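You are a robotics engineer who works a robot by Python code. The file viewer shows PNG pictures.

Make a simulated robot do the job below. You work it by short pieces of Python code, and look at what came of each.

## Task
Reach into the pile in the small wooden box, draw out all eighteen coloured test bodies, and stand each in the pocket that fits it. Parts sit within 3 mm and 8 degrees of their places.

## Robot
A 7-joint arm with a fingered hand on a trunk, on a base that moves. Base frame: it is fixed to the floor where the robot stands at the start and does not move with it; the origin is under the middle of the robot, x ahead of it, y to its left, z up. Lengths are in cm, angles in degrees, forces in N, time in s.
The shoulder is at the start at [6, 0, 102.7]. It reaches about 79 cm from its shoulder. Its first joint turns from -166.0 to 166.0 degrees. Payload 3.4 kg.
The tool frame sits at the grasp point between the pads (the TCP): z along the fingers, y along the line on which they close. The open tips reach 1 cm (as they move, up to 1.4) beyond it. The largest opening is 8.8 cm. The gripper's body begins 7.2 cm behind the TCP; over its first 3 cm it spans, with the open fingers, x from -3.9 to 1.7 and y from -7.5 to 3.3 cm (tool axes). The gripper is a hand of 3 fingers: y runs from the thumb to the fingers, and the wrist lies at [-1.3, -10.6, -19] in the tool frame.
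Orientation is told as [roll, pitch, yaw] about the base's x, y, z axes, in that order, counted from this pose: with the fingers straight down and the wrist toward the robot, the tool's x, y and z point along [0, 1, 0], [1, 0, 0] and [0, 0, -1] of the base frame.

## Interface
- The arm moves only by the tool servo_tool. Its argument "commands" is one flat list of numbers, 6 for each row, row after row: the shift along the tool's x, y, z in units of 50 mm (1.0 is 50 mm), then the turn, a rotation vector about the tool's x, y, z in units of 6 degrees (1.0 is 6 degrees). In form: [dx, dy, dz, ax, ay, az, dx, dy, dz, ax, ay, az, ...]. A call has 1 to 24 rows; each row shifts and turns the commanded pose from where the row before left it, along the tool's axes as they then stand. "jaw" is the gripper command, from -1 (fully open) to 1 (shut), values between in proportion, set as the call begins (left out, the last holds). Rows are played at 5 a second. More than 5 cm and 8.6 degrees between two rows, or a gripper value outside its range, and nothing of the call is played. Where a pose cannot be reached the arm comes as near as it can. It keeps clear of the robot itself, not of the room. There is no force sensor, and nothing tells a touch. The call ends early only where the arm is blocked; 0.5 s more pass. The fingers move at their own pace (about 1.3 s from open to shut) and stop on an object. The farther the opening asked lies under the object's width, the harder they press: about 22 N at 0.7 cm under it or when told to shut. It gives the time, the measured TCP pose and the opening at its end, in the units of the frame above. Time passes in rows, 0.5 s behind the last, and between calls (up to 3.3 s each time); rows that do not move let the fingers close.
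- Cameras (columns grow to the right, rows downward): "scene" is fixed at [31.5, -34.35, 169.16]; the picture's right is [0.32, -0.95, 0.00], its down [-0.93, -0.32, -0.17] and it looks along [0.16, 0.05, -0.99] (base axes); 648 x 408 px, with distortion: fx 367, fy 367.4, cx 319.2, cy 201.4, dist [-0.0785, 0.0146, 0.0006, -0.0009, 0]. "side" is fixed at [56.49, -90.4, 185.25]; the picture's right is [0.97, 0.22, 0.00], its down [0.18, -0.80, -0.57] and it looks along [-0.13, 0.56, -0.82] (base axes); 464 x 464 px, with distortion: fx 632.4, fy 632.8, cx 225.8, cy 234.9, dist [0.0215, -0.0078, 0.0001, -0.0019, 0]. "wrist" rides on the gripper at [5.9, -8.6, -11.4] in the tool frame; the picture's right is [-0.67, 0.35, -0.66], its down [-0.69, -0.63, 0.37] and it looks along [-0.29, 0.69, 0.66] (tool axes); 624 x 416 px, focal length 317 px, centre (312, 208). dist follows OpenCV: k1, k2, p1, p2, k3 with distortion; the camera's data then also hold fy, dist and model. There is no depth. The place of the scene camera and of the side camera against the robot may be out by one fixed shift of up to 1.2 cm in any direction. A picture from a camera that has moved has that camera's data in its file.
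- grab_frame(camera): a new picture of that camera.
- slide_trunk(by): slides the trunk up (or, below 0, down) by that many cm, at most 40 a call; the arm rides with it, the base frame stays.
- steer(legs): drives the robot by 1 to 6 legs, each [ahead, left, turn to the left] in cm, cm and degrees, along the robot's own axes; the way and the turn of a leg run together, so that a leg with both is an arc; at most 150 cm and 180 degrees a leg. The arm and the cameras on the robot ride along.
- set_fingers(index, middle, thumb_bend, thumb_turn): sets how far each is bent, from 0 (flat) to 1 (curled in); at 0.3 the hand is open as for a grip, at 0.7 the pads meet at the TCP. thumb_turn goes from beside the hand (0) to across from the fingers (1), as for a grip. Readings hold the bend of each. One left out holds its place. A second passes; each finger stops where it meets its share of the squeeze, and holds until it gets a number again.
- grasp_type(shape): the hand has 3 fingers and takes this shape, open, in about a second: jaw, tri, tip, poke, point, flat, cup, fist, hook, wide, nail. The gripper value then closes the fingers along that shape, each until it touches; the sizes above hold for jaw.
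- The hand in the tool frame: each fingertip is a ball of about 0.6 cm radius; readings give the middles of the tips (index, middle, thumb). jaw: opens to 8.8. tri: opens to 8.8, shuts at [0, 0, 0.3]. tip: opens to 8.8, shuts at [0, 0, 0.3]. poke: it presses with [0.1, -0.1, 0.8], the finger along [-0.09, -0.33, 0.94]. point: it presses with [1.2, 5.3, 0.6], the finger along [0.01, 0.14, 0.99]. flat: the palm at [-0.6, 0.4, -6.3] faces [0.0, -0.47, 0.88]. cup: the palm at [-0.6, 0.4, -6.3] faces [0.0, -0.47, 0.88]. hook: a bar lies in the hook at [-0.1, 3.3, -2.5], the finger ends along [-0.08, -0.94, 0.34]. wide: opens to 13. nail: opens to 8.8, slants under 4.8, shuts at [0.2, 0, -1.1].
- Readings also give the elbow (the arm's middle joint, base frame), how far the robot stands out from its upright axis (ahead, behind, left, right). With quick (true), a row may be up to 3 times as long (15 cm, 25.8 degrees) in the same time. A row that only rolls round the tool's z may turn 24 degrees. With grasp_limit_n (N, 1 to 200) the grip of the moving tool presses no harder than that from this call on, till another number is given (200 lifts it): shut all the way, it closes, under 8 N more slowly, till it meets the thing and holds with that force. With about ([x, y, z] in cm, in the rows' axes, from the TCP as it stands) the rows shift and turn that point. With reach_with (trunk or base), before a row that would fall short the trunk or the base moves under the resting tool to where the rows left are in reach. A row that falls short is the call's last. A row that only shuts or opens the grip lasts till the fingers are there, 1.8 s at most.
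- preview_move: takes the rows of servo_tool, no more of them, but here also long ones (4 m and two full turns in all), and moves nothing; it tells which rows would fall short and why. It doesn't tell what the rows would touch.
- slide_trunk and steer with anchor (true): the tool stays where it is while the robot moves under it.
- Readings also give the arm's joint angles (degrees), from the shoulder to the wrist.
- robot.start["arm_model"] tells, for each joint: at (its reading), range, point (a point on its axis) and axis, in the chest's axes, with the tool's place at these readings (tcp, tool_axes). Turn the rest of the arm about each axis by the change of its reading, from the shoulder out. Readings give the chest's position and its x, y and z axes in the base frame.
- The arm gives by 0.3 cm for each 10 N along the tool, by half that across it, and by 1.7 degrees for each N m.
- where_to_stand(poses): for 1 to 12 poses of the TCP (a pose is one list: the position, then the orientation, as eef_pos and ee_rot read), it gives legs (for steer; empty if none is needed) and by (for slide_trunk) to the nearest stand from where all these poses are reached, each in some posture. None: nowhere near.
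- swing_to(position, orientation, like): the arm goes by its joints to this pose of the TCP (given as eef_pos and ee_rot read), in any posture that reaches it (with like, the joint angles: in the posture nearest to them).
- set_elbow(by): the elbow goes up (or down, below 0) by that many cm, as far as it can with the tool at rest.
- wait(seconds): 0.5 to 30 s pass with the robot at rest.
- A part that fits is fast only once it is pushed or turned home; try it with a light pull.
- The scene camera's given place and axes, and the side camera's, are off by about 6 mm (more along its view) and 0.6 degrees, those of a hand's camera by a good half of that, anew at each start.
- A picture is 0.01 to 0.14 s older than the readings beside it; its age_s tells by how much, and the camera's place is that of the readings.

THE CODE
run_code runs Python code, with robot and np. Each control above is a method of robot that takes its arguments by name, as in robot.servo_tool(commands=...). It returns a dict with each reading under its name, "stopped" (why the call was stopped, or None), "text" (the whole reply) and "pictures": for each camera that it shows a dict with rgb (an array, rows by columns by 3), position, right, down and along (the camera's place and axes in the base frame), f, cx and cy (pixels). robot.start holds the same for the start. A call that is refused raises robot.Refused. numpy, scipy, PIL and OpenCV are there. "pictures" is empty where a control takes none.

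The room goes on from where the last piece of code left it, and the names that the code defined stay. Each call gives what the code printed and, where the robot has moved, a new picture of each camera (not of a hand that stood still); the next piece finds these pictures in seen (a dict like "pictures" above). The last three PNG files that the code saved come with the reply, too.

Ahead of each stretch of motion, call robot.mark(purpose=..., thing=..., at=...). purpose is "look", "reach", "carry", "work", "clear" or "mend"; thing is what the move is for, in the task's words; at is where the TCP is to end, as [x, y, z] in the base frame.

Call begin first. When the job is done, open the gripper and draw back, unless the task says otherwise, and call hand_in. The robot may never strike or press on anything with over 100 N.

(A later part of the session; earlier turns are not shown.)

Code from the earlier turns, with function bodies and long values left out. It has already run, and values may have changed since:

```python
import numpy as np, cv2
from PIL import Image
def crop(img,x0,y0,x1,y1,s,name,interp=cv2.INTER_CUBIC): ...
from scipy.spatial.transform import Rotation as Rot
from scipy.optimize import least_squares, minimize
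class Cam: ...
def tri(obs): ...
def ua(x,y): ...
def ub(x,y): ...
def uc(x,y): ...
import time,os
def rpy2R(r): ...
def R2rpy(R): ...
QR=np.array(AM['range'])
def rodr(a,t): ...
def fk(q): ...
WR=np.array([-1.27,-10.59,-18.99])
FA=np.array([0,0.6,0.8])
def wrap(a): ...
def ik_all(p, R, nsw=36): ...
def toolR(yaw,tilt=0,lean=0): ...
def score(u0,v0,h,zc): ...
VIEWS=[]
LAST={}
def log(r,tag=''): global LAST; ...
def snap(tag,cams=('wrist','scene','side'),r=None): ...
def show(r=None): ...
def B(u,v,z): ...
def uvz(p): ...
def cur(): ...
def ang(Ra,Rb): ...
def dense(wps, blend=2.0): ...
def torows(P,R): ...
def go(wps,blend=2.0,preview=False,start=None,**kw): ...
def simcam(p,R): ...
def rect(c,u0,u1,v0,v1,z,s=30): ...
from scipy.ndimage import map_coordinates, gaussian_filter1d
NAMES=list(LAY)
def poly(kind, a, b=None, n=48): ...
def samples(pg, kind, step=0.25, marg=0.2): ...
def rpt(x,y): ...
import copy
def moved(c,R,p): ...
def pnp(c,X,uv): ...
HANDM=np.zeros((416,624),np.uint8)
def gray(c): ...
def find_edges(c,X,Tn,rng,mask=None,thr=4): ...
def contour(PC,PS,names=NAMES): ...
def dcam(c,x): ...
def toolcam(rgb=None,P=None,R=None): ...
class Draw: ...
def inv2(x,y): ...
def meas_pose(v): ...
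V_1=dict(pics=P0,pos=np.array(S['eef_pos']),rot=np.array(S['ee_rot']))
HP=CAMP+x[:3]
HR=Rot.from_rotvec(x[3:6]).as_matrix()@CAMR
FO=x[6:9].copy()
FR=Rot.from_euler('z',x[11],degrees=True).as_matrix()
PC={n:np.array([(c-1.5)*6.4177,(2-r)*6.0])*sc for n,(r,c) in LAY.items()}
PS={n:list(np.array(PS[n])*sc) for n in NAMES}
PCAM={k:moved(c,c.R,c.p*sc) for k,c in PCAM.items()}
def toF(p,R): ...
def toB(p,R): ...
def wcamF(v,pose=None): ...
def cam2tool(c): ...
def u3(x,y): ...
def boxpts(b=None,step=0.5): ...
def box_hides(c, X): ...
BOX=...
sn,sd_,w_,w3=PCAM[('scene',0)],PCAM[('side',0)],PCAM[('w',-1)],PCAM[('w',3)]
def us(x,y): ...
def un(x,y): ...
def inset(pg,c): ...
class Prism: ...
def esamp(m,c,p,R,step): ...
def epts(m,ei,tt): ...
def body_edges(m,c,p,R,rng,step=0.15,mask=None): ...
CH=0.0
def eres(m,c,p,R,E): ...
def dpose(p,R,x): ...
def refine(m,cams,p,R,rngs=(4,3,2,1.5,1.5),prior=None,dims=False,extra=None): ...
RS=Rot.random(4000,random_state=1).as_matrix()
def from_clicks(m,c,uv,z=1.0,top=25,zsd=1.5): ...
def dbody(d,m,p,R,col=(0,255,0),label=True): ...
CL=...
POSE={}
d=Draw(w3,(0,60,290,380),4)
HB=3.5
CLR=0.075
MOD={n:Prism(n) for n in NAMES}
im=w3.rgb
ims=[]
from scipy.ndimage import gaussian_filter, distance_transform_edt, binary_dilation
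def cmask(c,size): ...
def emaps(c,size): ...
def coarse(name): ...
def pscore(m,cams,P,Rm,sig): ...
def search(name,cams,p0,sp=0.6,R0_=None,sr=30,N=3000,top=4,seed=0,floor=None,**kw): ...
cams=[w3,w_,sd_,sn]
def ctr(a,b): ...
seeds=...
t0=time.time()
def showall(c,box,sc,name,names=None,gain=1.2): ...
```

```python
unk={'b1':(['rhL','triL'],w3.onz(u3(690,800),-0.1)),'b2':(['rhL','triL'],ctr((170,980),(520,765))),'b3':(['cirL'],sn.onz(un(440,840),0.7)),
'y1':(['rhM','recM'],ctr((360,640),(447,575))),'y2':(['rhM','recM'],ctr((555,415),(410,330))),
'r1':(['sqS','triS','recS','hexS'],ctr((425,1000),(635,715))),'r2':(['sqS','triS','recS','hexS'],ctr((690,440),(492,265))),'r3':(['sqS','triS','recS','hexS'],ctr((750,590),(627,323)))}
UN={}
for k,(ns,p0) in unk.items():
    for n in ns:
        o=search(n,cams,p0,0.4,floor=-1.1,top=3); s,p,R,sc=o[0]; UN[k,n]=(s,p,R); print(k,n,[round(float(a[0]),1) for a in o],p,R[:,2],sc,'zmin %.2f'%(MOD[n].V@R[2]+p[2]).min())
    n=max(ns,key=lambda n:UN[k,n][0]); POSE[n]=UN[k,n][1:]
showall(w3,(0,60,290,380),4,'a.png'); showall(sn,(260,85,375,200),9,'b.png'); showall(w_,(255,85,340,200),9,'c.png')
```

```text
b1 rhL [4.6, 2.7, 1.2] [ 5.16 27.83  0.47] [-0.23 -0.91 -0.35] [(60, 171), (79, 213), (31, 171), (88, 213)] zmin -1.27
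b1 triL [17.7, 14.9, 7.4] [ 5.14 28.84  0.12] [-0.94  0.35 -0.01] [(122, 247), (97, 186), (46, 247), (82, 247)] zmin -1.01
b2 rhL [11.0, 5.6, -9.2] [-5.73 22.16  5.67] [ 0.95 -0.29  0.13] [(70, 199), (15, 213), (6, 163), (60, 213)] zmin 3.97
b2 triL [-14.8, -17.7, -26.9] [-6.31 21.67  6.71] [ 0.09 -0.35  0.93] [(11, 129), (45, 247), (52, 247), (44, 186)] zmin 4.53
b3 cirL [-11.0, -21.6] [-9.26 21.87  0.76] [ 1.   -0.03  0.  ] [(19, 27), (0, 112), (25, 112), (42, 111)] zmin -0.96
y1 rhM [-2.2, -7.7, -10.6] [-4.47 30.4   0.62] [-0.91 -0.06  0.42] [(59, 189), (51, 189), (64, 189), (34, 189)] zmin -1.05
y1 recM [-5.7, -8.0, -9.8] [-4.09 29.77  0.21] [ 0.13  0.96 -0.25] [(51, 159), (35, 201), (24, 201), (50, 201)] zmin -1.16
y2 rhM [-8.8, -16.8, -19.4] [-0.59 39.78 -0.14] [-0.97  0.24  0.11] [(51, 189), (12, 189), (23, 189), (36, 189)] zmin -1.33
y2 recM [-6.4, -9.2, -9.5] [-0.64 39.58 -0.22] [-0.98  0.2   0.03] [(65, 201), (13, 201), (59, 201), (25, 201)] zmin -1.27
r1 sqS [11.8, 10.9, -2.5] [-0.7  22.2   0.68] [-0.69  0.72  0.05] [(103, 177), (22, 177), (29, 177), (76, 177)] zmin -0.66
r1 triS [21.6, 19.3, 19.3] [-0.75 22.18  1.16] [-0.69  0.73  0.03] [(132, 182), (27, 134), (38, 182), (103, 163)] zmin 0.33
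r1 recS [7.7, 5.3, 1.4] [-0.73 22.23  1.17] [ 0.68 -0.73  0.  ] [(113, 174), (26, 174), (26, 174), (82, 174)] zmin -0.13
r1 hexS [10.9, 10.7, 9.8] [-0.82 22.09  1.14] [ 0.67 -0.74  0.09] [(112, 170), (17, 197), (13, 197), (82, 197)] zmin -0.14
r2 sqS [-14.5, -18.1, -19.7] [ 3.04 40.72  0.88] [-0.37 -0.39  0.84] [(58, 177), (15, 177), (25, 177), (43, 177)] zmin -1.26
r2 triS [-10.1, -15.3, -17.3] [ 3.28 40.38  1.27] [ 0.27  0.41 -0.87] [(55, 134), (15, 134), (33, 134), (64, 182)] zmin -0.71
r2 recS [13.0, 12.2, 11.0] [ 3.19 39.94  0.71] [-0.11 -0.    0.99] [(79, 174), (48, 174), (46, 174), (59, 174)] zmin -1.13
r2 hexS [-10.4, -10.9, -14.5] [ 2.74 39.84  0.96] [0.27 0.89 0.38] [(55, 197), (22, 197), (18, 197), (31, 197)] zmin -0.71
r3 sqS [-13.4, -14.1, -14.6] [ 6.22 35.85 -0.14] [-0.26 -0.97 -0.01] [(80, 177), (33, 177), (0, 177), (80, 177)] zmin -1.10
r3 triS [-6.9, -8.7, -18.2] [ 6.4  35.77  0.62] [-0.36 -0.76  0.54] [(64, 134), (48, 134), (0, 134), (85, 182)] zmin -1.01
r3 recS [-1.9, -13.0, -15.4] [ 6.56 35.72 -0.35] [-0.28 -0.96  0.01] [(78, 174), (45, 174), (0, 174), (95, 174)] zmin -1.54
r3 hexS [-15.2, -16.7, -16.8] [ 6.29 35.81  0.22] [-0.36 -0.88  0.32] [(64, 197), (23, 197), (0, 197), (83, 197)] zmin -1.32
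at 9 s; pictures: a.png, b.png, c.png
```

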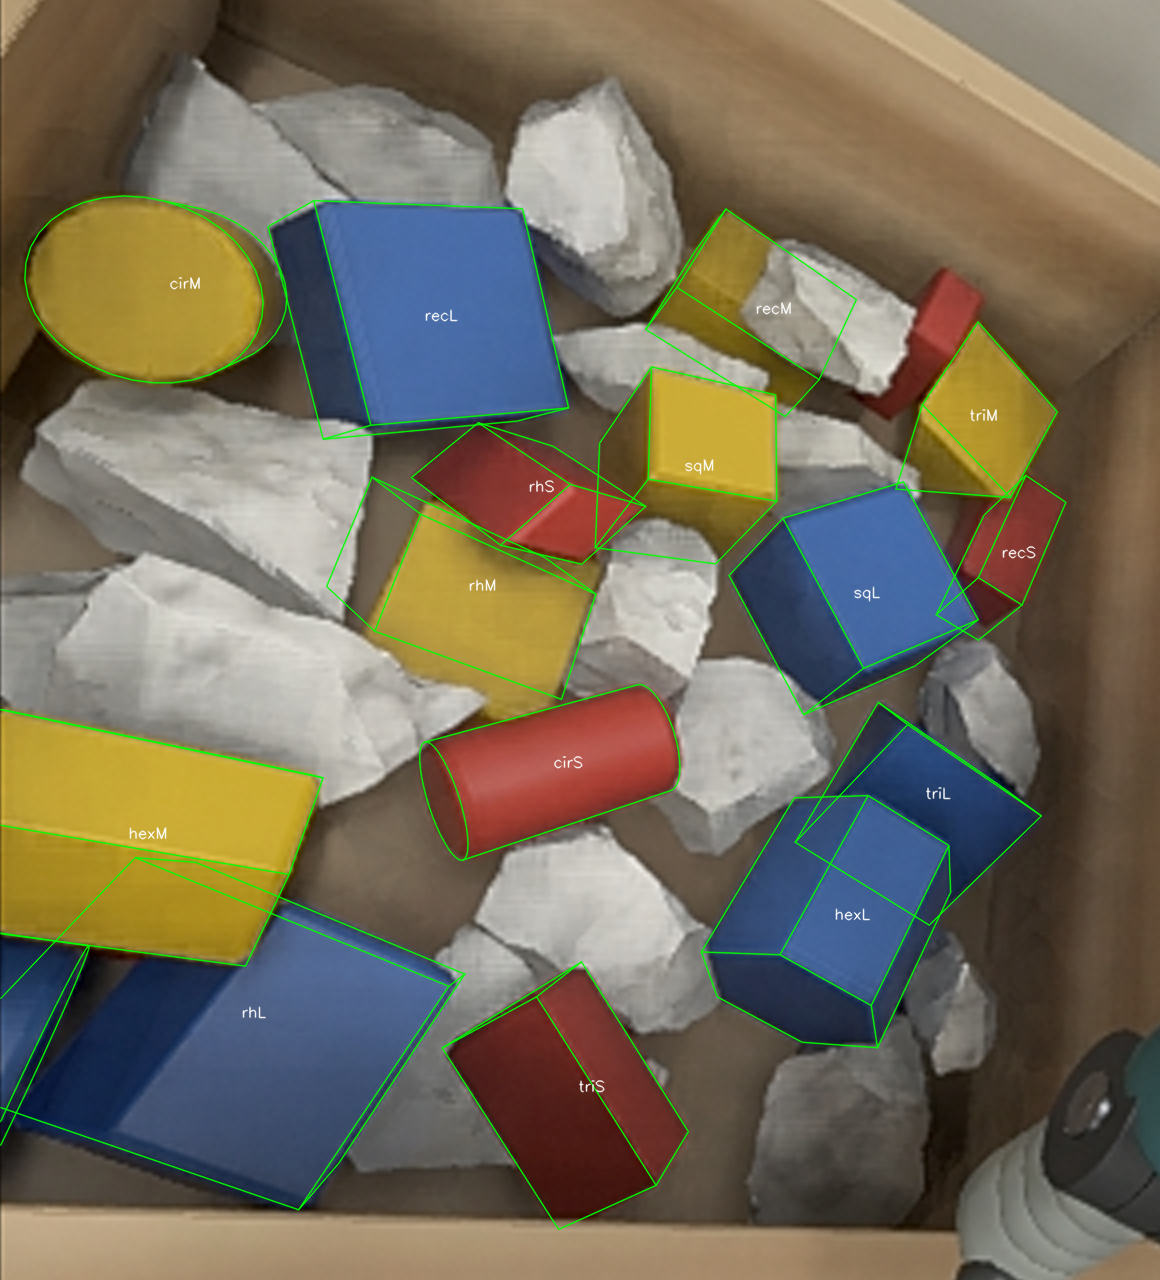

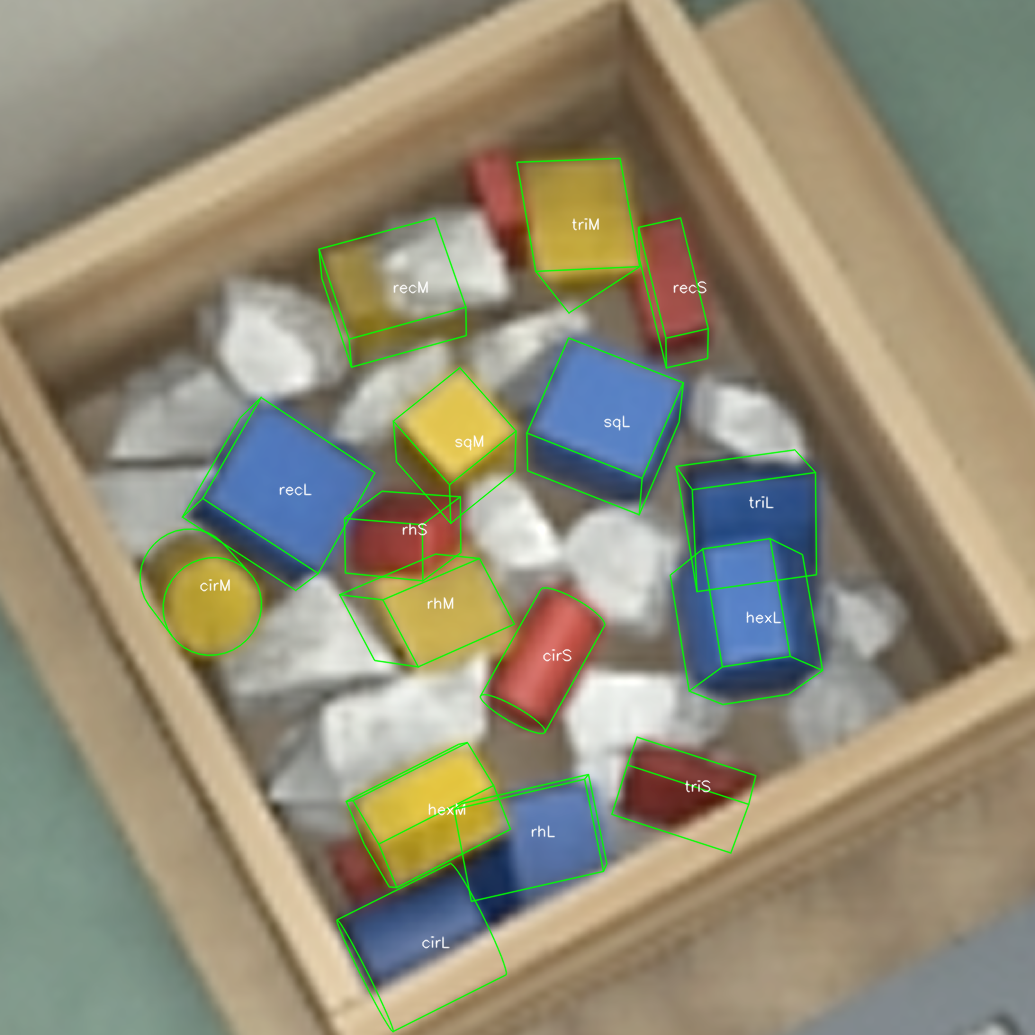

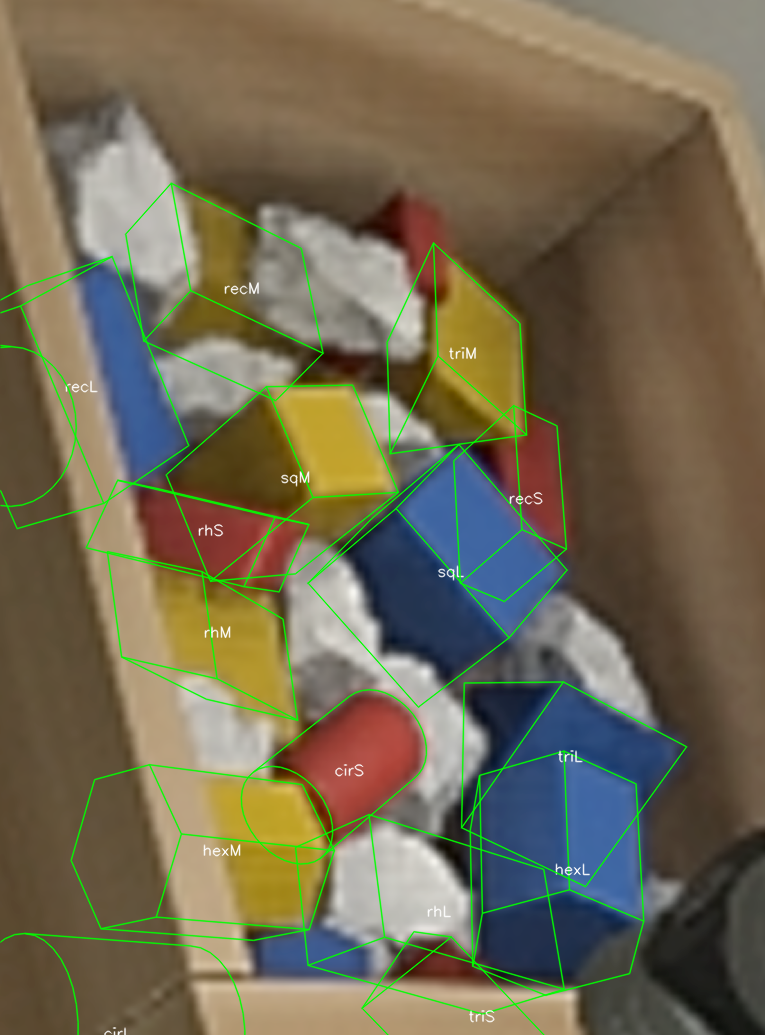

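```python
POSE['recS']=UN['r2','recS'][1:]; POSE['sqS']=UN['r3','sqS'][1:]
for n,p0,sr in (('recM',np.array([-4.3,29.8,-0.15]),None),('rhM',np.array([-0.6,39.5,-0.1]),None),('rhL',w3.onz(u3(170,980),0.6),None)):
    o=search(n,cams if n=='rhM' else [w3,sn,sd_],p0,0.25,floor=-1.1,top=6,prior=(0.3,30))
    for s,p,R,sc in o[:4]: print(n,round(s,1),p,R[:,2],R[:,0],sc,'zmin %.2f'%(MOD[n].V@R[2]+p[2]).min())
    POSE[n]=o[0][1:3]
def fcam(v,k): 
    c=moved(Cam(v['pics'][k]),PCAM[(k,0)].R,PCAM[(k,0)].p); return c
def tframe(c,p,R): return moved(c,c.R@R,R.T@(c.p-p))
ims=[]
for v,key in((V_1,-1),(VIEWS[0],0),(VIEWS[1],1),(VIEWS[2],2)):
    p,R=cam2tool(PCAM[('w',key)]); row=[]
    for k in('side','scene'):
        c=tframe(fcam(v,k),p,R); u=np.round(c.proj(np.array([0,-4,-8.]))).astype(int); h=80 if k=='side' else 70
        d=Draw(c,(u[0]-h,u[1]-h,u[0]+h,u[1]+h),320/h/1.0*0.75,1.5)
        for t in VIEWS[0]['tips']: d.ball(t,0.6)
        d.ball(HP,0.5,(0,255,0)); d.ball(WR,0.5,(0,255,255)); row.append(d.im[:479,:479])
    ims.append(np.vstack(row))
Image.fromarray(np.hstack(ims[:2])).save('a.png');Image.fromarray(np.hstack(ims[2:])).save('b.png')
showall(w3,(0,60,290,380),3,'c.png',['recM','rhM','rhL','recS','sqS'])
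```

```text
recM 6.7 [-4.14 30.21  0.4 ] [-0.08 -0.58  0.81] [-0.04 -0.81 -0.58] [(69, 159), (48, 201), (66, 201)] zmin -1.57
recM 4.7 [-4.09 30.13  0.67] [ 0.15  0.68 -0.71] [-0.01 -0.72 -0.69] [(73, 159), (84, 159), (61, 201)] zmin -1.32
recM 3.4 [-4.3  29.85  1.3 ] [-0.15 -0.63  0.76] [0.19 0.74 0.65] [(75, 159), (76, 201), (67, 201)] zmin -0.59
recM 3.4 [-4.02 30.67  0.29] [-0.07 -0.97 -0.24] [ 0.09  0.23 -0.97] [(77, 159), (52, 201), (35, 201)] zmin -1.05
rhM -8.5 [-0.48 39.27  0.63] [-0.9   0.06  0.42] [-0.43 -0.25 -0.87] [(77, 189), (28, 189), (52, 189), (32, 189)] zmin -1.08
rhM -13.1 [-0.61 39.61  0.2 ] [ 0.97 -0.21  0.1 ] [ 0.12  0.06 -0.99] [(59, 155), (24, 189), (35, 189), (29, 155)] zmin -1.09
rhM -14.7 [-0.6  39.7   0.26] [ 0.94 -0.26 -0.2 ] [-0.27 -0.25 -0.93] [(49, 143), (36, 189), (17, 189), (30, 189)] zmin -1.13
rhM -17.5 [-0.65 39.3  -0.03] [ 0.97 -0.21  0.12] [-0.06 -0.7  -0.71] [(55, 155), (12, 189), (31, 189), (29, 189)] zmin -1.47
rhL 40.2 [-5.24 22.6   0.3 ] [-0.3  -0.95 -0.06] [ 0.51 -0.11 -0.85] [(126, 213), (62, 213), (45, 213)] zmin -0.99
rhL 37.1 [-5.19 22.77  0.05] [-0.28 -0.93 -0.25] [-0.55 -0.05  0.83] [(106, 213), (86, 213), (40, 100)] zmin -1.54
rhL 36.8 [-4.73 22.5   0.7 ] [0.29 0.93 0.23] [ 0.83 -0.13 -0.54] [(108, 213), (50, 171), (36, 213)] zmin -1.50
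rhL 34.0 [-5.27 22.5   0.4 ] [ 0.29  0.96 -0.  ] [-0.51  0.16  0.85] [(110, 213), (64, 213), (47, 213)] zmin -0.79
at 9 s; pictures: a.png, b.png, c.png
```

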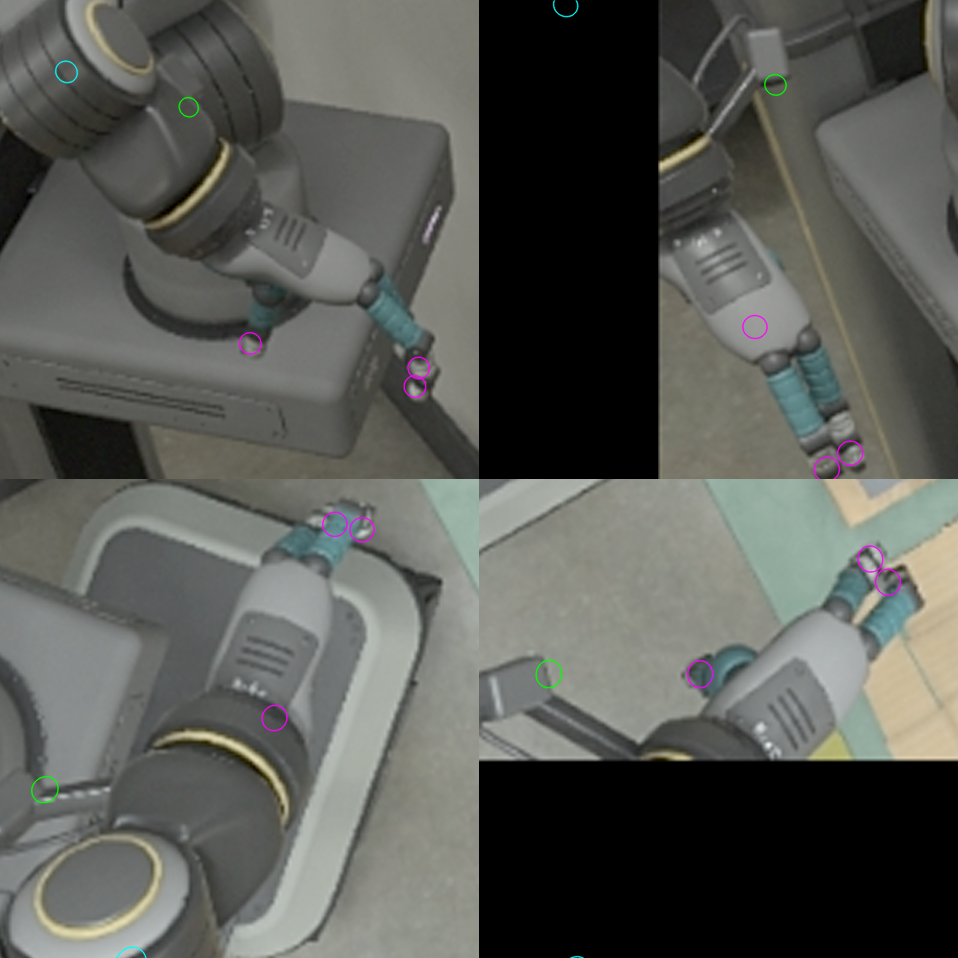

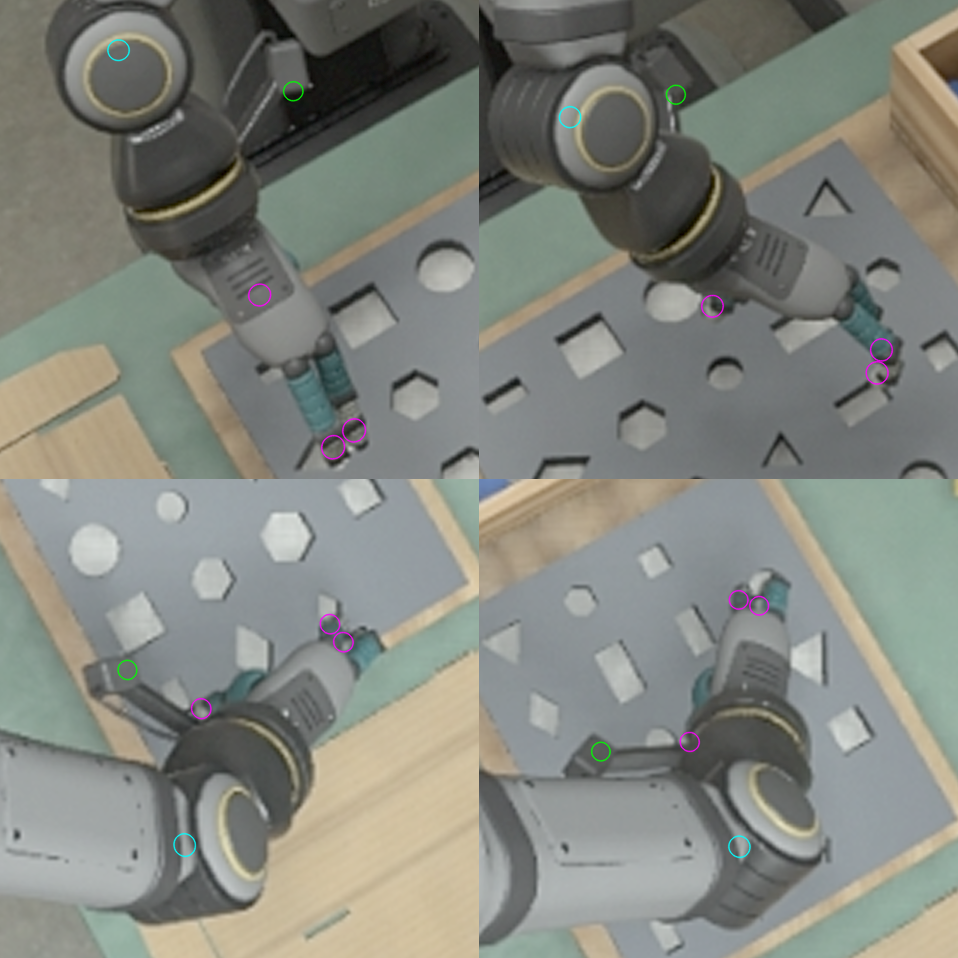

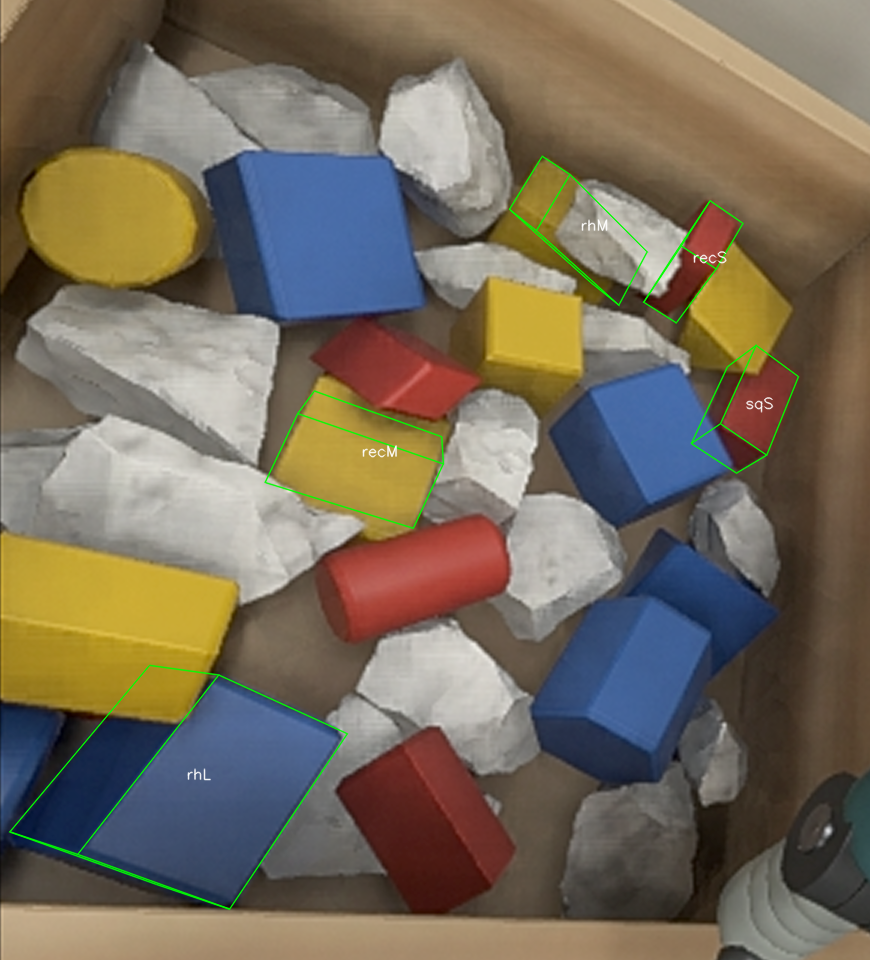

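```python
DD={}
for v,key in((V_1,-1),(VIEWS[0],0),(VIEWS[1],1),(VIEWS[2],2)):
    p,R=cam2tool(PCAM[('w',key)])
    for k in('side','scene'):
        c=tframe(fcam(v,k),p,R); u=np.round(c.proj(np.array([0,-4,-8.]))).astype(int); h=80 if k=='side' else 70
        DD[k,key]=Draw(c,(u[0]-h,u[1]-h,u[0]+h,u[1]+h),320/h*0.75,1.5)
def ob(k,key,x,y): 
    d=DD[k,key]; return (d.c,d.inv((x-(479 if key in(0,2) else 0),y-(479 if k=='scene' else 0))))
tc=toolcam(VIEWS[2]['pics']['wrist']['rgb'],HP,HR)
J={'mMCP':[ob('side',-1,366,295),ob('scene',-1,320,565),ob('side',0,773,362),ob('scene',0,866,648),ob('side',1,295,368),ob('side',2,845,312)],
'iMCP':[ob('side',-1,375,272),ob('scene',-1,277,559),ob('side',0,806,340),ob('scene',0,836,612),ob('side',1,323,348),(tc,inv2(885,165))],
'mPIP':[ob('side',-1,410,342),ob('side',0,812,440),ob('scene',0,910,594),ob('side',1,322,432),ob('side',2,882,350),(tc,inv2(795,285))],
'iPIP':[ob('side',0,832,408),ob('scene',0,862,570),ob('side',1,345,400),(tc,inv2(635,240))],
'tMCP':[ob('side',-1,268,296),(tc,inv2(565,825))],
'tIP':[ob('side',-1,254,331),(tc,inv2(300,970))],
'ring':[ob('side',-1,188,185),ob('side',1,186,187),ob('side',2,683,218),ob('scene',-1,218,782)],
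'camback':[ob('side',0,765,35),ob('scene',0,485,700),ob('side',1,283,45),ob('scene',1,95,678)]}
for k,o in J.items(): X,e=tri(o); print(k,X,np.abs(e).max())
for nm,px,x in(('iDIP',(528,272),0.6),('mDIP',(640,345),-1.1),('tIP',(300,970),0),('tMCP',(565,825),0),('tCMC',(1010,470),-0.2)):
    r=tc.ray(inv2(*px)); print(nm,tc.p+r*(x-tc.p[0])/r[0])
```

```text
mMCP [-0.9   3.01 -6.44] 1.8
iMCP [ 0.97  2.63 -6.25] 5.0
mPIP [-1.09  5.39 -3.21] 4.9
iPIP [ 0.72  4.2  -2.59] 1.6
tMCP [ 0.08 -3.26 -3.96] 1.3
tIP [-0.12 -4.26 -1.24] 4.8
ring [ -1.27  -5.48 -12.72] 3.3
camback [  6.63 -10.49 -12.76] 1.8
iDIP [ 0.6   5.02 -0.54]
mDIP [-1.1   5.17 -0.95]
tIP [ 0.   -4.16 -1.31]
tMCP [ 0.   -3.24 -3.88]
tCMC [-0.2  -0.76 -7.04]
at 9 s; pictures: none, as the robot has not moved
```

```python
ZF=-1.02; ZP=-1.28
def flatpose(x,y,z,yaw,up):  # body lying with local direction 'up' (angle in its xy) pointing up, axis at yaw
    a=np.array([np.cos(np.radians(yaw)),np.sin(np.radians(yaw)),0]); u=np.array([0,0,1.]); 
    R=np.c_[u,np.cross(a,u),a]@rodr([0,0,1],-np.radians(up)); return np.array([x,y,z]),R
for n,inits in (('recM',[flatpose(-4.3,29.8,-0.19,yw,0) for yw in(-5,85)]),('rhM',[flatpose(-0.6,39.5,-0.07,-12,u) for u in(32,-32)])):
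    res_=[]
    for p,R in inits:
        for o in search(n,cams,p,0.25,R,8,N=1500,floor=-1.05,top=2,prior=(0.3,6)): res_.append(o)
    res_.sort(key=lambda a:-a[0])
    for s,p,R,sc in res_: print(n,round(s,1),p,R[:,2],R[:,0],sc,'zmin %.2f'%(MOD[n].V@R[2]+p[2]).min())
    POSE[n]=res_[0][1:3]
POSE['hexS']=flatpose(-9.3,24.9,-0.04,0,0)
GS=0.15; GX=np.arange(-11.6,7.65,GS);GY=np.arange(20.0,41.3,GS);GZ=np.arange(ZF+0.08,3.6,GS)
GP=np.stack(np.meshgrid(GX,GY,GZ,indexing='ij'),-1).reshape(-1,3)
def raydepth(c,names,poses=None):
    H,W=c.rgb.shape[:2]; Z=np.full((H,W),np.inf); ID=np.full((H,W),-1)
    for n in names:
        m=MOD[n];p,R=(poses or POSE)[n]; Vw=m.V@R.T+p
        if ((Vw-c.p)@c.R[2]).min()<1: continue
        u=c.proj(Vw); x0,y0=np.clip(np.floor(u.min(0)).astype(int),0,[W,H]);x1,y1=np.clip(np.ceil(u.max(0)).astype(int)+1,0,[W,H])
        if x1<=x0 or y1<=y0: continue
        d=c.ray(np.stack(np.meshgrid(np.arange(x0,x1),np.arange(y0,y1)),-1))@R; o=R.T@(c.p-p)
        den=d@m.N.T; t=(m.h-m.N@o)/np.where(np.abs(den)<1e-9,1e-9,den); tin=np.where(den<0,t,-1e9).max(-1);tout=np.where(den>=0,t,1e9).min(-1)
        hit=(tin<tout)&(tin<Z[y0:y1,x0:x1]); Z[y0:y1,x0:x1][hit]=tin[hit]; ID[y0:y1,x0:x1][hit]=NAMES.index(n)
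    return Z,ID
def woodmask(c):
    cmask(c,'L'); a=c.cm[2]; r,g,b=a[...,0],a[...,1],a[...,2]
    return (b<0.76*r)&(g>0.62*r)&(g<0.9*r)&~cmask(c,'M')
def carve(cams,masks=None,names=None):
    names=names or [n for n in POSE if n not in DONE]; occ=np.ones(len(GP),bool); white=np.zeros(len(GP),int)
    for i,c in enumerate(cams):
        H,W=c.rgb.shape[:2]; Z,ID=raydepth(c,names); F=np.zeros((H,W)); wm=woodmask(c); F[wm]=1e9; col=np.zeros((H,W),bool)
        for k in 'SML':
            M=cmask(c,k); col|=M; isk=np.isin(ID,[j for j,n in enumerate(NAMES) if n[-1]==k]); F[M&isk]=Z[M&isk]
        if masks and masks[i] is not None: F[masks[i]>0]=0
        idx=np.nonzero(occ)[0]; X=GP[idx]; u=np.round(c.proj(X)).astype(int); ok=(u[:,0]>=0)&(u[:,0]<W)&(u[:,1]>=0)&(u[:,1]<H)&~box_hides(c,X)&((X-c.p)@c.R[2]>2)
        ux=np.clip(u[:,0],0,W-1);uy=np.clip(u[:,1],0,H-1); dist=np.linalg.norm(X-c.p,axis=1)
        occ[idx[ok&(dist<F[uy,ux])]]=False
        white[idx[ok&(~wm&~col)[uy,ux]&(dist<Z[uy,ux])]]+=1
    for n in names: p,R=POSE[n]; idx=np.nonzero(occ)[0]; occ[idx[MOD[n].sdf((GP[idx]-p)@R)<0.08]]=False
    from scipy.ndimage import binary_opening
    o=binary_opening((occ&(white>=min(2,len(cams)))).reshape(len(GX),len(GY),len(GZ)),np.ones((3,3,3)))
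    return o
DONE=[]
def setstones(o):
    global OCC,SD
    OCC=o; SD=(distance_transform_edt(~o)-distance_transform_edt(o))*GS; SD-=np.sign(SD)*GS/2
def heightmap(name='a.png',extra=None):
    import matplotlib; matplotlib.use('Agg'); import matplotlib.pyplot as plt
    h=np.where(OCC.any(2),GZ[len(GZ)-1-OCC[:,:,::-1].argmax(2)],np.nan)
    f,a=plt.subplots(figsize=(10,10)); i=a.imshow(h.T,origin='lower',extent=(GX[0],GX[-1],GY[0],GY[-1]),cmap='turbo',vmin=-1,vmax=3.6); f.colorbar(i,shrink=.6)
    for n in POSE:
        if n in DONE: continue
        p,R=POSE[n]; m=MOD[n]; Vw=m.V@R.T+p; vis,_=m.edges(R.T@np.array([0,0,1e3]))
        for e in m.E[vis]: a.plot(*Vw[e[:2],:2].T,c='k',lw=1)
        a.text(p[0],p[1],'%s\n%.1f'%(n,p[2]),ha='center')
    if extra: extra(a)
    f.tight_layout(); f.savefig(name,dpi=95); plt.close(f)
setstones(carve(cams,[HANDM,HANDM,None,None]))
try: heightmap()
except Exception as e: print(e)
```

```text
recM -7.1 [-4.03 30.8   0.11] [0.07 0.99 0.1 ] [ 0.01 -0.1   1.  ] [(87, 201), (20, 201), (31, 201), (30, 201)] zmin -0.91
recM -12.4 [-4.11 29.73  0.09] [0.1  0.99 0.04] [-0.06 -0.03  1.  ] [(54, 159), (32, 201), (38, 201), (47, 201)] zmin -0.89
recM -25.4 [-4.33 30.07 -0.04] [ 0.99 -0.14 -0.04] [0.06 0.15 0.99] [(49, 201), (43, 201), (22, 201), (31, 201)] zmin -1.17
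recM -30.9 [-3.98 30.23 -0.36] [ 0.99 -0.12  0.03] [-0.05 -0.16  0.99] [(19, 163), (44, 201), (37, 201), (24, 201)] zmin -1.50
rhM -10.4 [-0.65 39.64  0.13] [ 0.98 -0.19  0.04] [-0.05 -0.07  1.  ] [(55, 155), (25, 189), (32, 189), (19, 189)] zmin -1.05
rhM -14.8 [-0.75 39.11  0.8 ] [ 0.97 -0.23  0.12] [-0.12 -0.01  0.99] [(49, 155), (33, 189), (35, 189), (60, 189)] zmin -0.51
rhM -21.2 [-0.52 39.3   0.33] [ 0.93 -0.36  0.03] [0.13 0.42 0.9 ] [(33, 189), (16, 189), (20, 189), (18, 155)] zmin -0.73
rhM -22.2 [-0.69 39.3   0.74] [ 0.95 -0.26 -0.16] [0.24 0.3  0.92] [(58, 189), (26, 189), (20, 189), (43, 189)] zmin -0.58
No module named 'matplotlib'
at 9 s; pictures: none, as the robot has not moved
```

```python
def heightmap(name='a.png',balls=None):
    h=np.where(OCC.any(2),GZ[len(GZ)-1-OCC[:,:,::-1].argmax(2)],-9); k=7
    im=cv2.applyColorMap(np.clip((h+1)/4.6*255,0,255).astype(np.uint8),cv2.COLORMAP_TURBO)[...,::-1].copy(); im[h<-5]=255
    im=cv2.resize(np.ascontiguousarray(im.transpose(1,0,2)[::-1]),None,fx=k,fy=k,interpolation=cv2.INTER_NEAREST)
    f=lambda p:(int((p[0]-GX[0]+GS/2)/GS*k),int((GY[-1]+GS/2-p[1])/GS*k))
    for n in POSE:
        if n in DONE: continue
        p,R=POSE[n]; m=MOD[n]; Vw=m.V@R.T+p; vis,_=m.edges(R.T@np.array([0,0,1e3]))
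        for e in m.E[vis]: cv2.line(im,f(Vw[e[0]]),f(Vw[e[1]]),(0,0,0),1,cv2.LINE_AA)
        cv2.putText(im,'%s %.1f'%(n,p[2]),f(p-[.8,0,0]),0,.5,(0,0,0),1,cv2.LINE_AA)
    for b,r in (balls or []): cv2.circle(im,f(b),int(r/GS*k),(255,0,255),2)
    for z in(-1,0,1,2,3): cv2.putText(im,str(z),(5+25*(z+1),20),0,.7,tuple(int(a) for a in cv2.applyColorMap(np.array([[int((z+1)/4.6*255)]],np.uint8),cv2.COLORMAP_TURBO)[0,0,::-1]),2)
    Image.fromarray(im).save(name)
heightmap()
def around(cs,p,names=(),rad=3.5,size=420,name='b.png',poses=None,fn=None,gain=1.3,ncol=None):
    ims=[]
    for c in cs:
        u=c.proj(p); h=rad*c.K[0,0]/((p-c.p)@c.R[2]); d=Draw(c,(u[0]-h,u[1]-h,u[0]+h,u[1]+h),(size+.5)/2/h,gain)
        for n in names: dbody(d,MOD[n],*(poses or POSE)[n],label=False)
        if fn: fn(d)
        ims.append(d.im[:size,:size])
    if ncol:
        while len(ims)%ncol: ims.append(ims[0]*0)
        im=np.vstack([np.hstack(ims[i:i+ncol]) for i in range(0,len(ims),ncol)])
    else: im=np.hstack(ims)
    if name: Image.fromarray(im).save(name)
    return im
Image.fromarray(np.vstack([around(cams,POSE[n][0],[n],size=380) for n in('recM','rhM')])).save('b.png')
```

```text
at 9 s; pictures: a.png, b.png
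```

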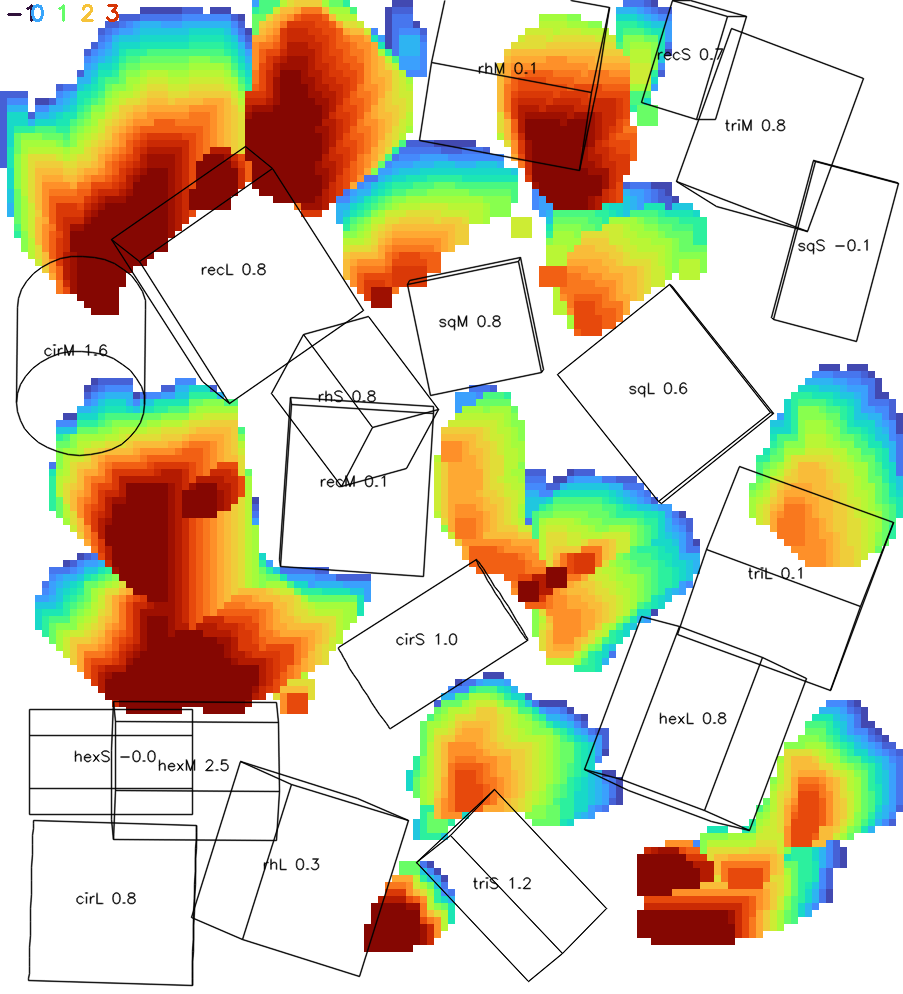

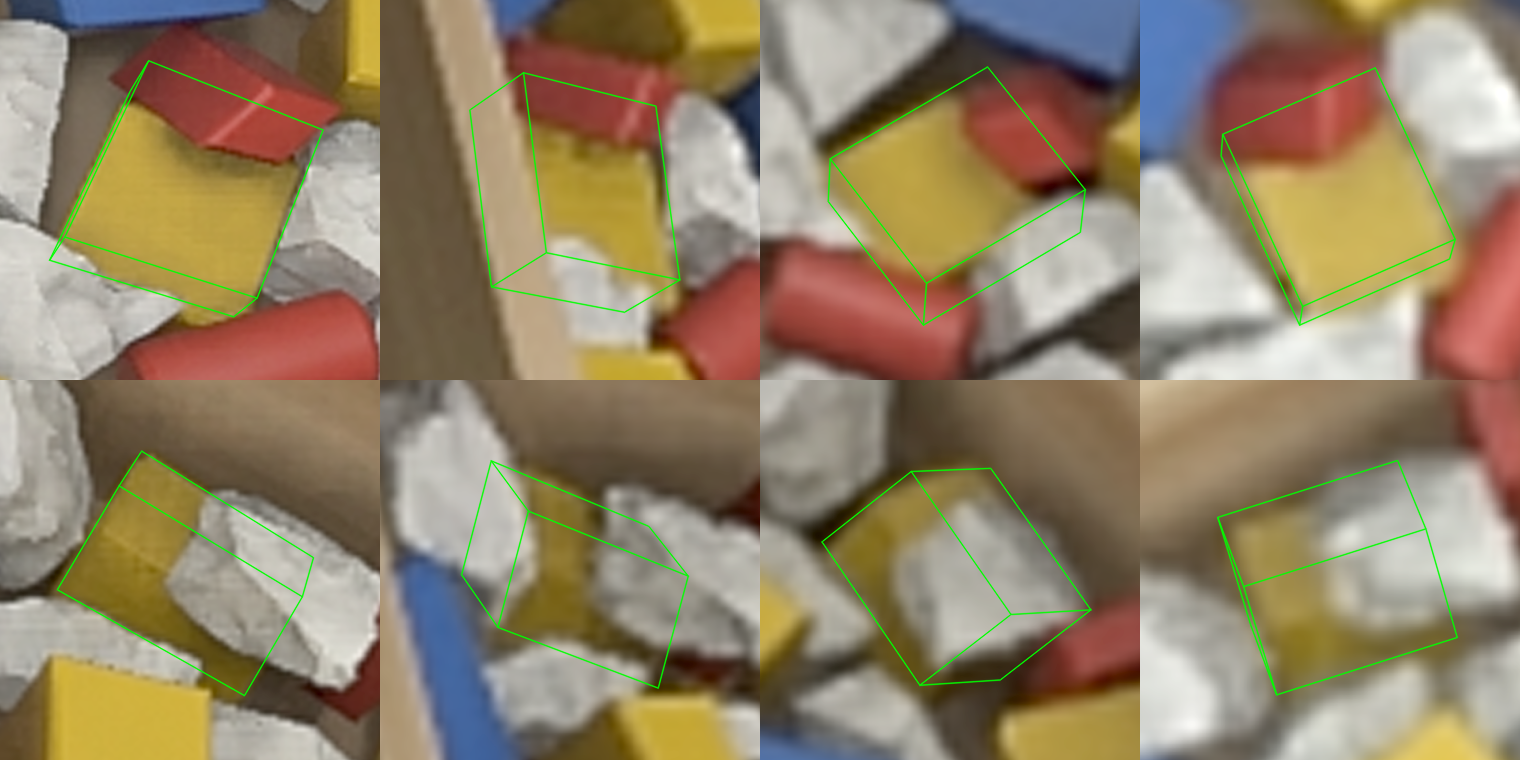

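```python
POSE['recM']=flatpose(-4.15,29.9,-0.19,85,0); POSE['rhM']=flatpose(-0.62,39.45,-0.07,-12,-32)
if POSE['rhM'][1][1,1]*POSE['rhM'][1][2,1]<0: POSE['rhM']=flatpose(-0.62,39.45,-0.07,-12,32)
RT=0.58
def tips_at(w):
    w=np.asarray(w,float); z=0.3+0.42*np.sin(np.pi*np.clip(w,0,8.8)/8.8); o=np.ones_like(w)
    return np.stack([np.stack([0.5*o,w*0.485+0.6,z],-1),np.stack([-0.89*o,w*0.505+0.6,z],-1),np.stack([0*o,-(w*0.485+0.68),z-0.1],-1)],-2)
FING=[np.array([[0.95,2.5,-6.0],[0.7,4.3,-2.6],[0.6,5.0,-0.6],[0.5,4.85,0.26]]),np.array([[-0.95,3.0,-6.4],[-1.1,5.3,-3.1],[-1.1,5.3,-0.95],[-0.88,5.04,0.26]]),np.array([[-0.2,-1.0,-6.9],[0,-3.25,-3.9],[0,-4.2,-1.3],[0,-4.94,0.09]])]
FRAD=[(0.9,0.8,0.68,RT),(0.9,0.8,0.68,RT),(1.25,0.92,0.8,0.62)]
def chain(i,tip):
    F=FING[i]; z=F[:,1]+1j*F[:,2]; k=(tip[1]+1j*tip[2]-z[0])/(z[3]-z[0]); z2=z[0]+(z-z[0])*k
    return np.c_[F[:,0],z2.real,z2.imag]
def body_spheres():
    S_=[]
    for x in(-1.0,0.4): S_.append((x,2.0,-6.8,1.35))
    for s,x0,x1,r in((0.25,-1.4,0.3,1.45),(0.5,-1.9,0.2,1.6),(0.75,-2.3,0.0,1.7),(1.0,-2.2,-0.2,1.9)):
        c=np.array([2.0,-6.8])+s*np.array([-5.6,-3.3])
        for x in(x0,(x0+x1)/2,x1): S_.append((x,c[0],c[1],r))
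    e2=np.array([0,-0.8,0.6])
    for s,rr in((8.8,2.7),(7.4,2.9)):
        for t in np.arange(12)*np.pi/6: S_.append((*(WR+FA*s+rr*(np.cos(t)*np.array([1,0,0])+np.sin(t)*e2)),0.95))
    S_+=[(*(WR+FA*5.2),3.7),(*(WR+FA*2.5),3.8),(*WR,5.2)]
    S_+=[(6.1,-9.1,-11.9,1.3),(6.5,-10.2,-12.8,1.5),(4.6,-8.7,-12.9,0.8),(3.2,-7.7,-13.0,0.8),(4.6,-10.2,-15,1.0)]
    return np.array(S_)
BS=body_spheres()
def hand(w):
    T=tips_at(w); S_=[(*T[i],FRAD[i][3]) for i in range(3)]
    for i in range(3):
        ch=chain(i,T[i]); r=FRAD[i]
        for a,ts in((2,(0,0.5) if i==2 else (0,)),(1,(0,.33,.66)),(0,(0,.25,.5,.75))):
            for t in ts: S_.append((*(ch[a]+t*(ch[a+1]-ch[a])),r[a]+t*(r[a+1]-r[a])+(0.3*np.sin(np.pi*t) if (i==2 and a==0) else 0)))
    return np.vstack([S_,BS])
NF=len(hand(3))-len(BS); WG=np.arange(0,8.81,0.1); HT=np.array([hand(w) for w in WG])
def hands(w): return HT[np.clip(np.round(np.asarray(w)*10).astype(int),0,len(WG)-1)]
def psdf(m,X):
    if m.kind=='cir': d2=np.hypot(X[...,0],X[...,1])-m.h[0]
    else:
        a=m.pg; e=np.roll(a,-1,0)-a; q=X[...,None,:2]-a; t=np.clip((q*e).sum(-1)/(e*e).sum(-1),0,1); d2=np.linalg.norm(q-t[...,None]*e,axis=-1).min(-1)
        d2=np.where((X[...,:2]@m.N[:m.n,:2].T-m.h[:m.n]).max(-1)<0,-d2,d2)
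    dz=np.abs(X[...,2])-m.H/2
    return np.minimum(np.maximum(d2,dz),0)+np.hypot(np.maximum(d2,0),np.maximum(dz,0))
def sdbox(X,c,h):
    q=np.abs(X-c)-h; return np.linalg.norm(np.maximum(q,0),axis=-1)+np.minimum(q.max(-1),0)
def static_sdf(X):
    cx,cy,yw,hx,hy,w,zt=BOX; q=np.abs(X[...,:2]-[cx,cy])-[hx,hy]; do=np.linalg.norm(np.maximum(q,0),axis=-1)+np.minimum(q.max(-1),0)
    d2=np.maximum(do,-(q+w).max(-1)); dz=X[...,2]-zt; dw=np.minimum(np.maximum(d2,dz),0)+np.hypot(np.maximum(d2,0),np.maximum(dz,0))
    fl=np.where(do<0,X[...,2]-ZF,9); pl=sdbox(X,[0.05,0,-2],[12.9,15.05,2]); bd=sdbox(X,[0.1,13.6,-4],[15.1,30.4,2.05])
    tb=np.where(X[...,0]>-23,X[...,2]+3.0,30); ch=sdbox(X,[-38,10,3],[15.5,15,5.5])
    return np.minimum.reduce([dw,fl,pl,bd,tb,47.0-X[...,1],ch])
def bodies_sdf(X,skip=()):
    d=np.full(X.shape[:-1],3.0)
    for n,(p,R) in POSE.items():
        if n in skip: continue
        k=((X-p)**2).sum(-1)<49
        if k.any(): d[k]=np.minimum(d[k],psdf(MOD[n],(X[k]-p)@R))
    return d
def stone_sdf(X):
    q=(X-[GX[0],GY[0],GZ[0]])/GS; qc=np.clip(q,0,np.array(SD.shape)-1)
    return map_coordinates(SD,np.moveaxis(qc,-1,0),order=1)+np.linalg.norm(q-qc,axis=-1)*GS
def place_hand(P,R,Hs): return np.einsum('kij,ksj->ksi',R,Hs[...,:3])+P[:,None]
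def contacts(m,P,R):
    # P,R: tool pose in the body frame. returns centred P, width, contact normals(tool), ball centres(body)
    w=np.full(len(P),3.0); sg=np.array([1,1,-1.])
    for it in range(2):
        T=tips_at(w); T[...,1]=0; O=np.einsum('kij,ksj->ksi',R,T)+P[:,None]; D=R[:,None,:,1]*sg[:,None]; y=np.full((len(P),3),4.5)
        for j in range(14): y=y-np.clip(psdf(m,O+y[...,None]*D)-RT,-1,1)
        y=np.maximum(y,-3); yf=y[:,:2].mean(1); w=np.clip((yf+y[:,2]-1.28)/0.98,0,8); C=O+y[...,None]*D
        P=P+R[:,:,1]*(yf-(w*0.495+0.6))[:,None]
    g=np.stack([psdf(m,C+e*0.01)-psdf(m,C-e*0.01) for e in np.eye(3)],-1)/0.02; bad=np.abs(psdf(m,C)-RT)>0.03
    a=np.degrees(np.arccos(np.clip((g*D).sum(-1),-1,1))); a[bad]=90
    return P,w,a,C,y
def gen(name,phis=range(-70,71,5),lams=(-16,-8,0,8,16),hcs=(0.35,0.6,0.85,1.1),lcs=(-.5,-.25,0,.25,.5),ds=None,es=(1,-1)):
    m=MOD[name]
    if ds is None: ds={'cir':np.arange(0,360,15),'hex':np.arange(0,360,60),'sq':np.arange(0,360,90),'rec':np.arange(0,360,90),'tri':np.arange(0,360,30),'rh':np.r_[np.degrees(np.arctan2(m.N[:4,1],m.N[:4,0]))]}[m.kind]
    G=np.array(np.meshgrid(ds,es,phis,lams,hcs,lcs,indexing='ij')).reshape(6,-1).T.astype(float); th,e,ph,la,hc,lc=G.T; th=np.radians(th); ph=np.radians(ph)
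    y=np.c_[np.cos(th),np.sin(th),0*th]; z0=np.c_[0*e,0*e,-e]; x0=np.cross(y,z0)
    z=np.cos(ph)[:,None]*z0+np.sin(ph)[:,None]*x0; R=np.stack([np.cross(y,z),y,z],-1)@Rot.from_euler('x',la[:,None],degrees=True).as_matrix()
    P=-z0*hc[:,None]+x0*lc[:,None]-R@np.array([-0.1,0,0.62])
    return G,P,R
def sym(name):
    k=MOD[name].kind; n={'cir':24,'hex':6,'sq':4,'tri':3,'rec':2,'rh':2}[k]; return [rodr([0,0,1],2*np.pi*i/n) for i in range(n)]
FLIP=np.diag([-1.,1,-1])
def seat(name,k,e,dz=0): return np.r_[PC[name],ZP+HB/2+dz],sym(name)[k]@(np.eye(3) if e>0 else FLIP)
def chestT(p,R):
    pb,Rb=toB(p,R); c=np.array(LAST['chest position']); Rc=np.array(LAST['chest axes']).T
    return Rc.T@(pb-c),Rc.T@Rb,c,Rc
def ikbest(p,R,qref=None):
    a,b,c,Rc=chestT(p,R); qs,el=ik_all(a,b,36)
    if not len(qs): return None,99
    el=(el@Rc.T+c-FO)@FR; mg=np.minimum(qs-QR[:,0],QR[:,1]-qs); mg[:,3]=np.minimum(mg[:,3]+3,qs[:,3]-22)
    qref=np.array([0,15,0,110,45,45,-90]) if qref is None else qref
    cost=np.clip(12-mg.min(1),0,99)*0.15+np.clip(36-el[:,2],0,99)*0.06+np.clip(el[:,1]-34,0,99)*0.3+np.abs(qs-qref)@np.array([1,1,1,.5,.7,.7,.7])/300
    i=cost.argmin(); return qs[i],cost[i]
v=VIEWS[2]; ims=[]
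for d in [Draw(tc,(200,100,560,416),1.5,1.5)]+[DD[k] for k in(('side',-1),('side',1),('scene',0))]:
    for s in hand(8.77): d.ball(s[:3],s[3],(0,255,0))
    ims.append(d.im[:474,:479])
Image.fromarray(np.vstack([np.hstack(ims[:2]),np.hstack(ims[2:])])).save('a.png')
```

```text
at 9 s; pictures: a.png
```

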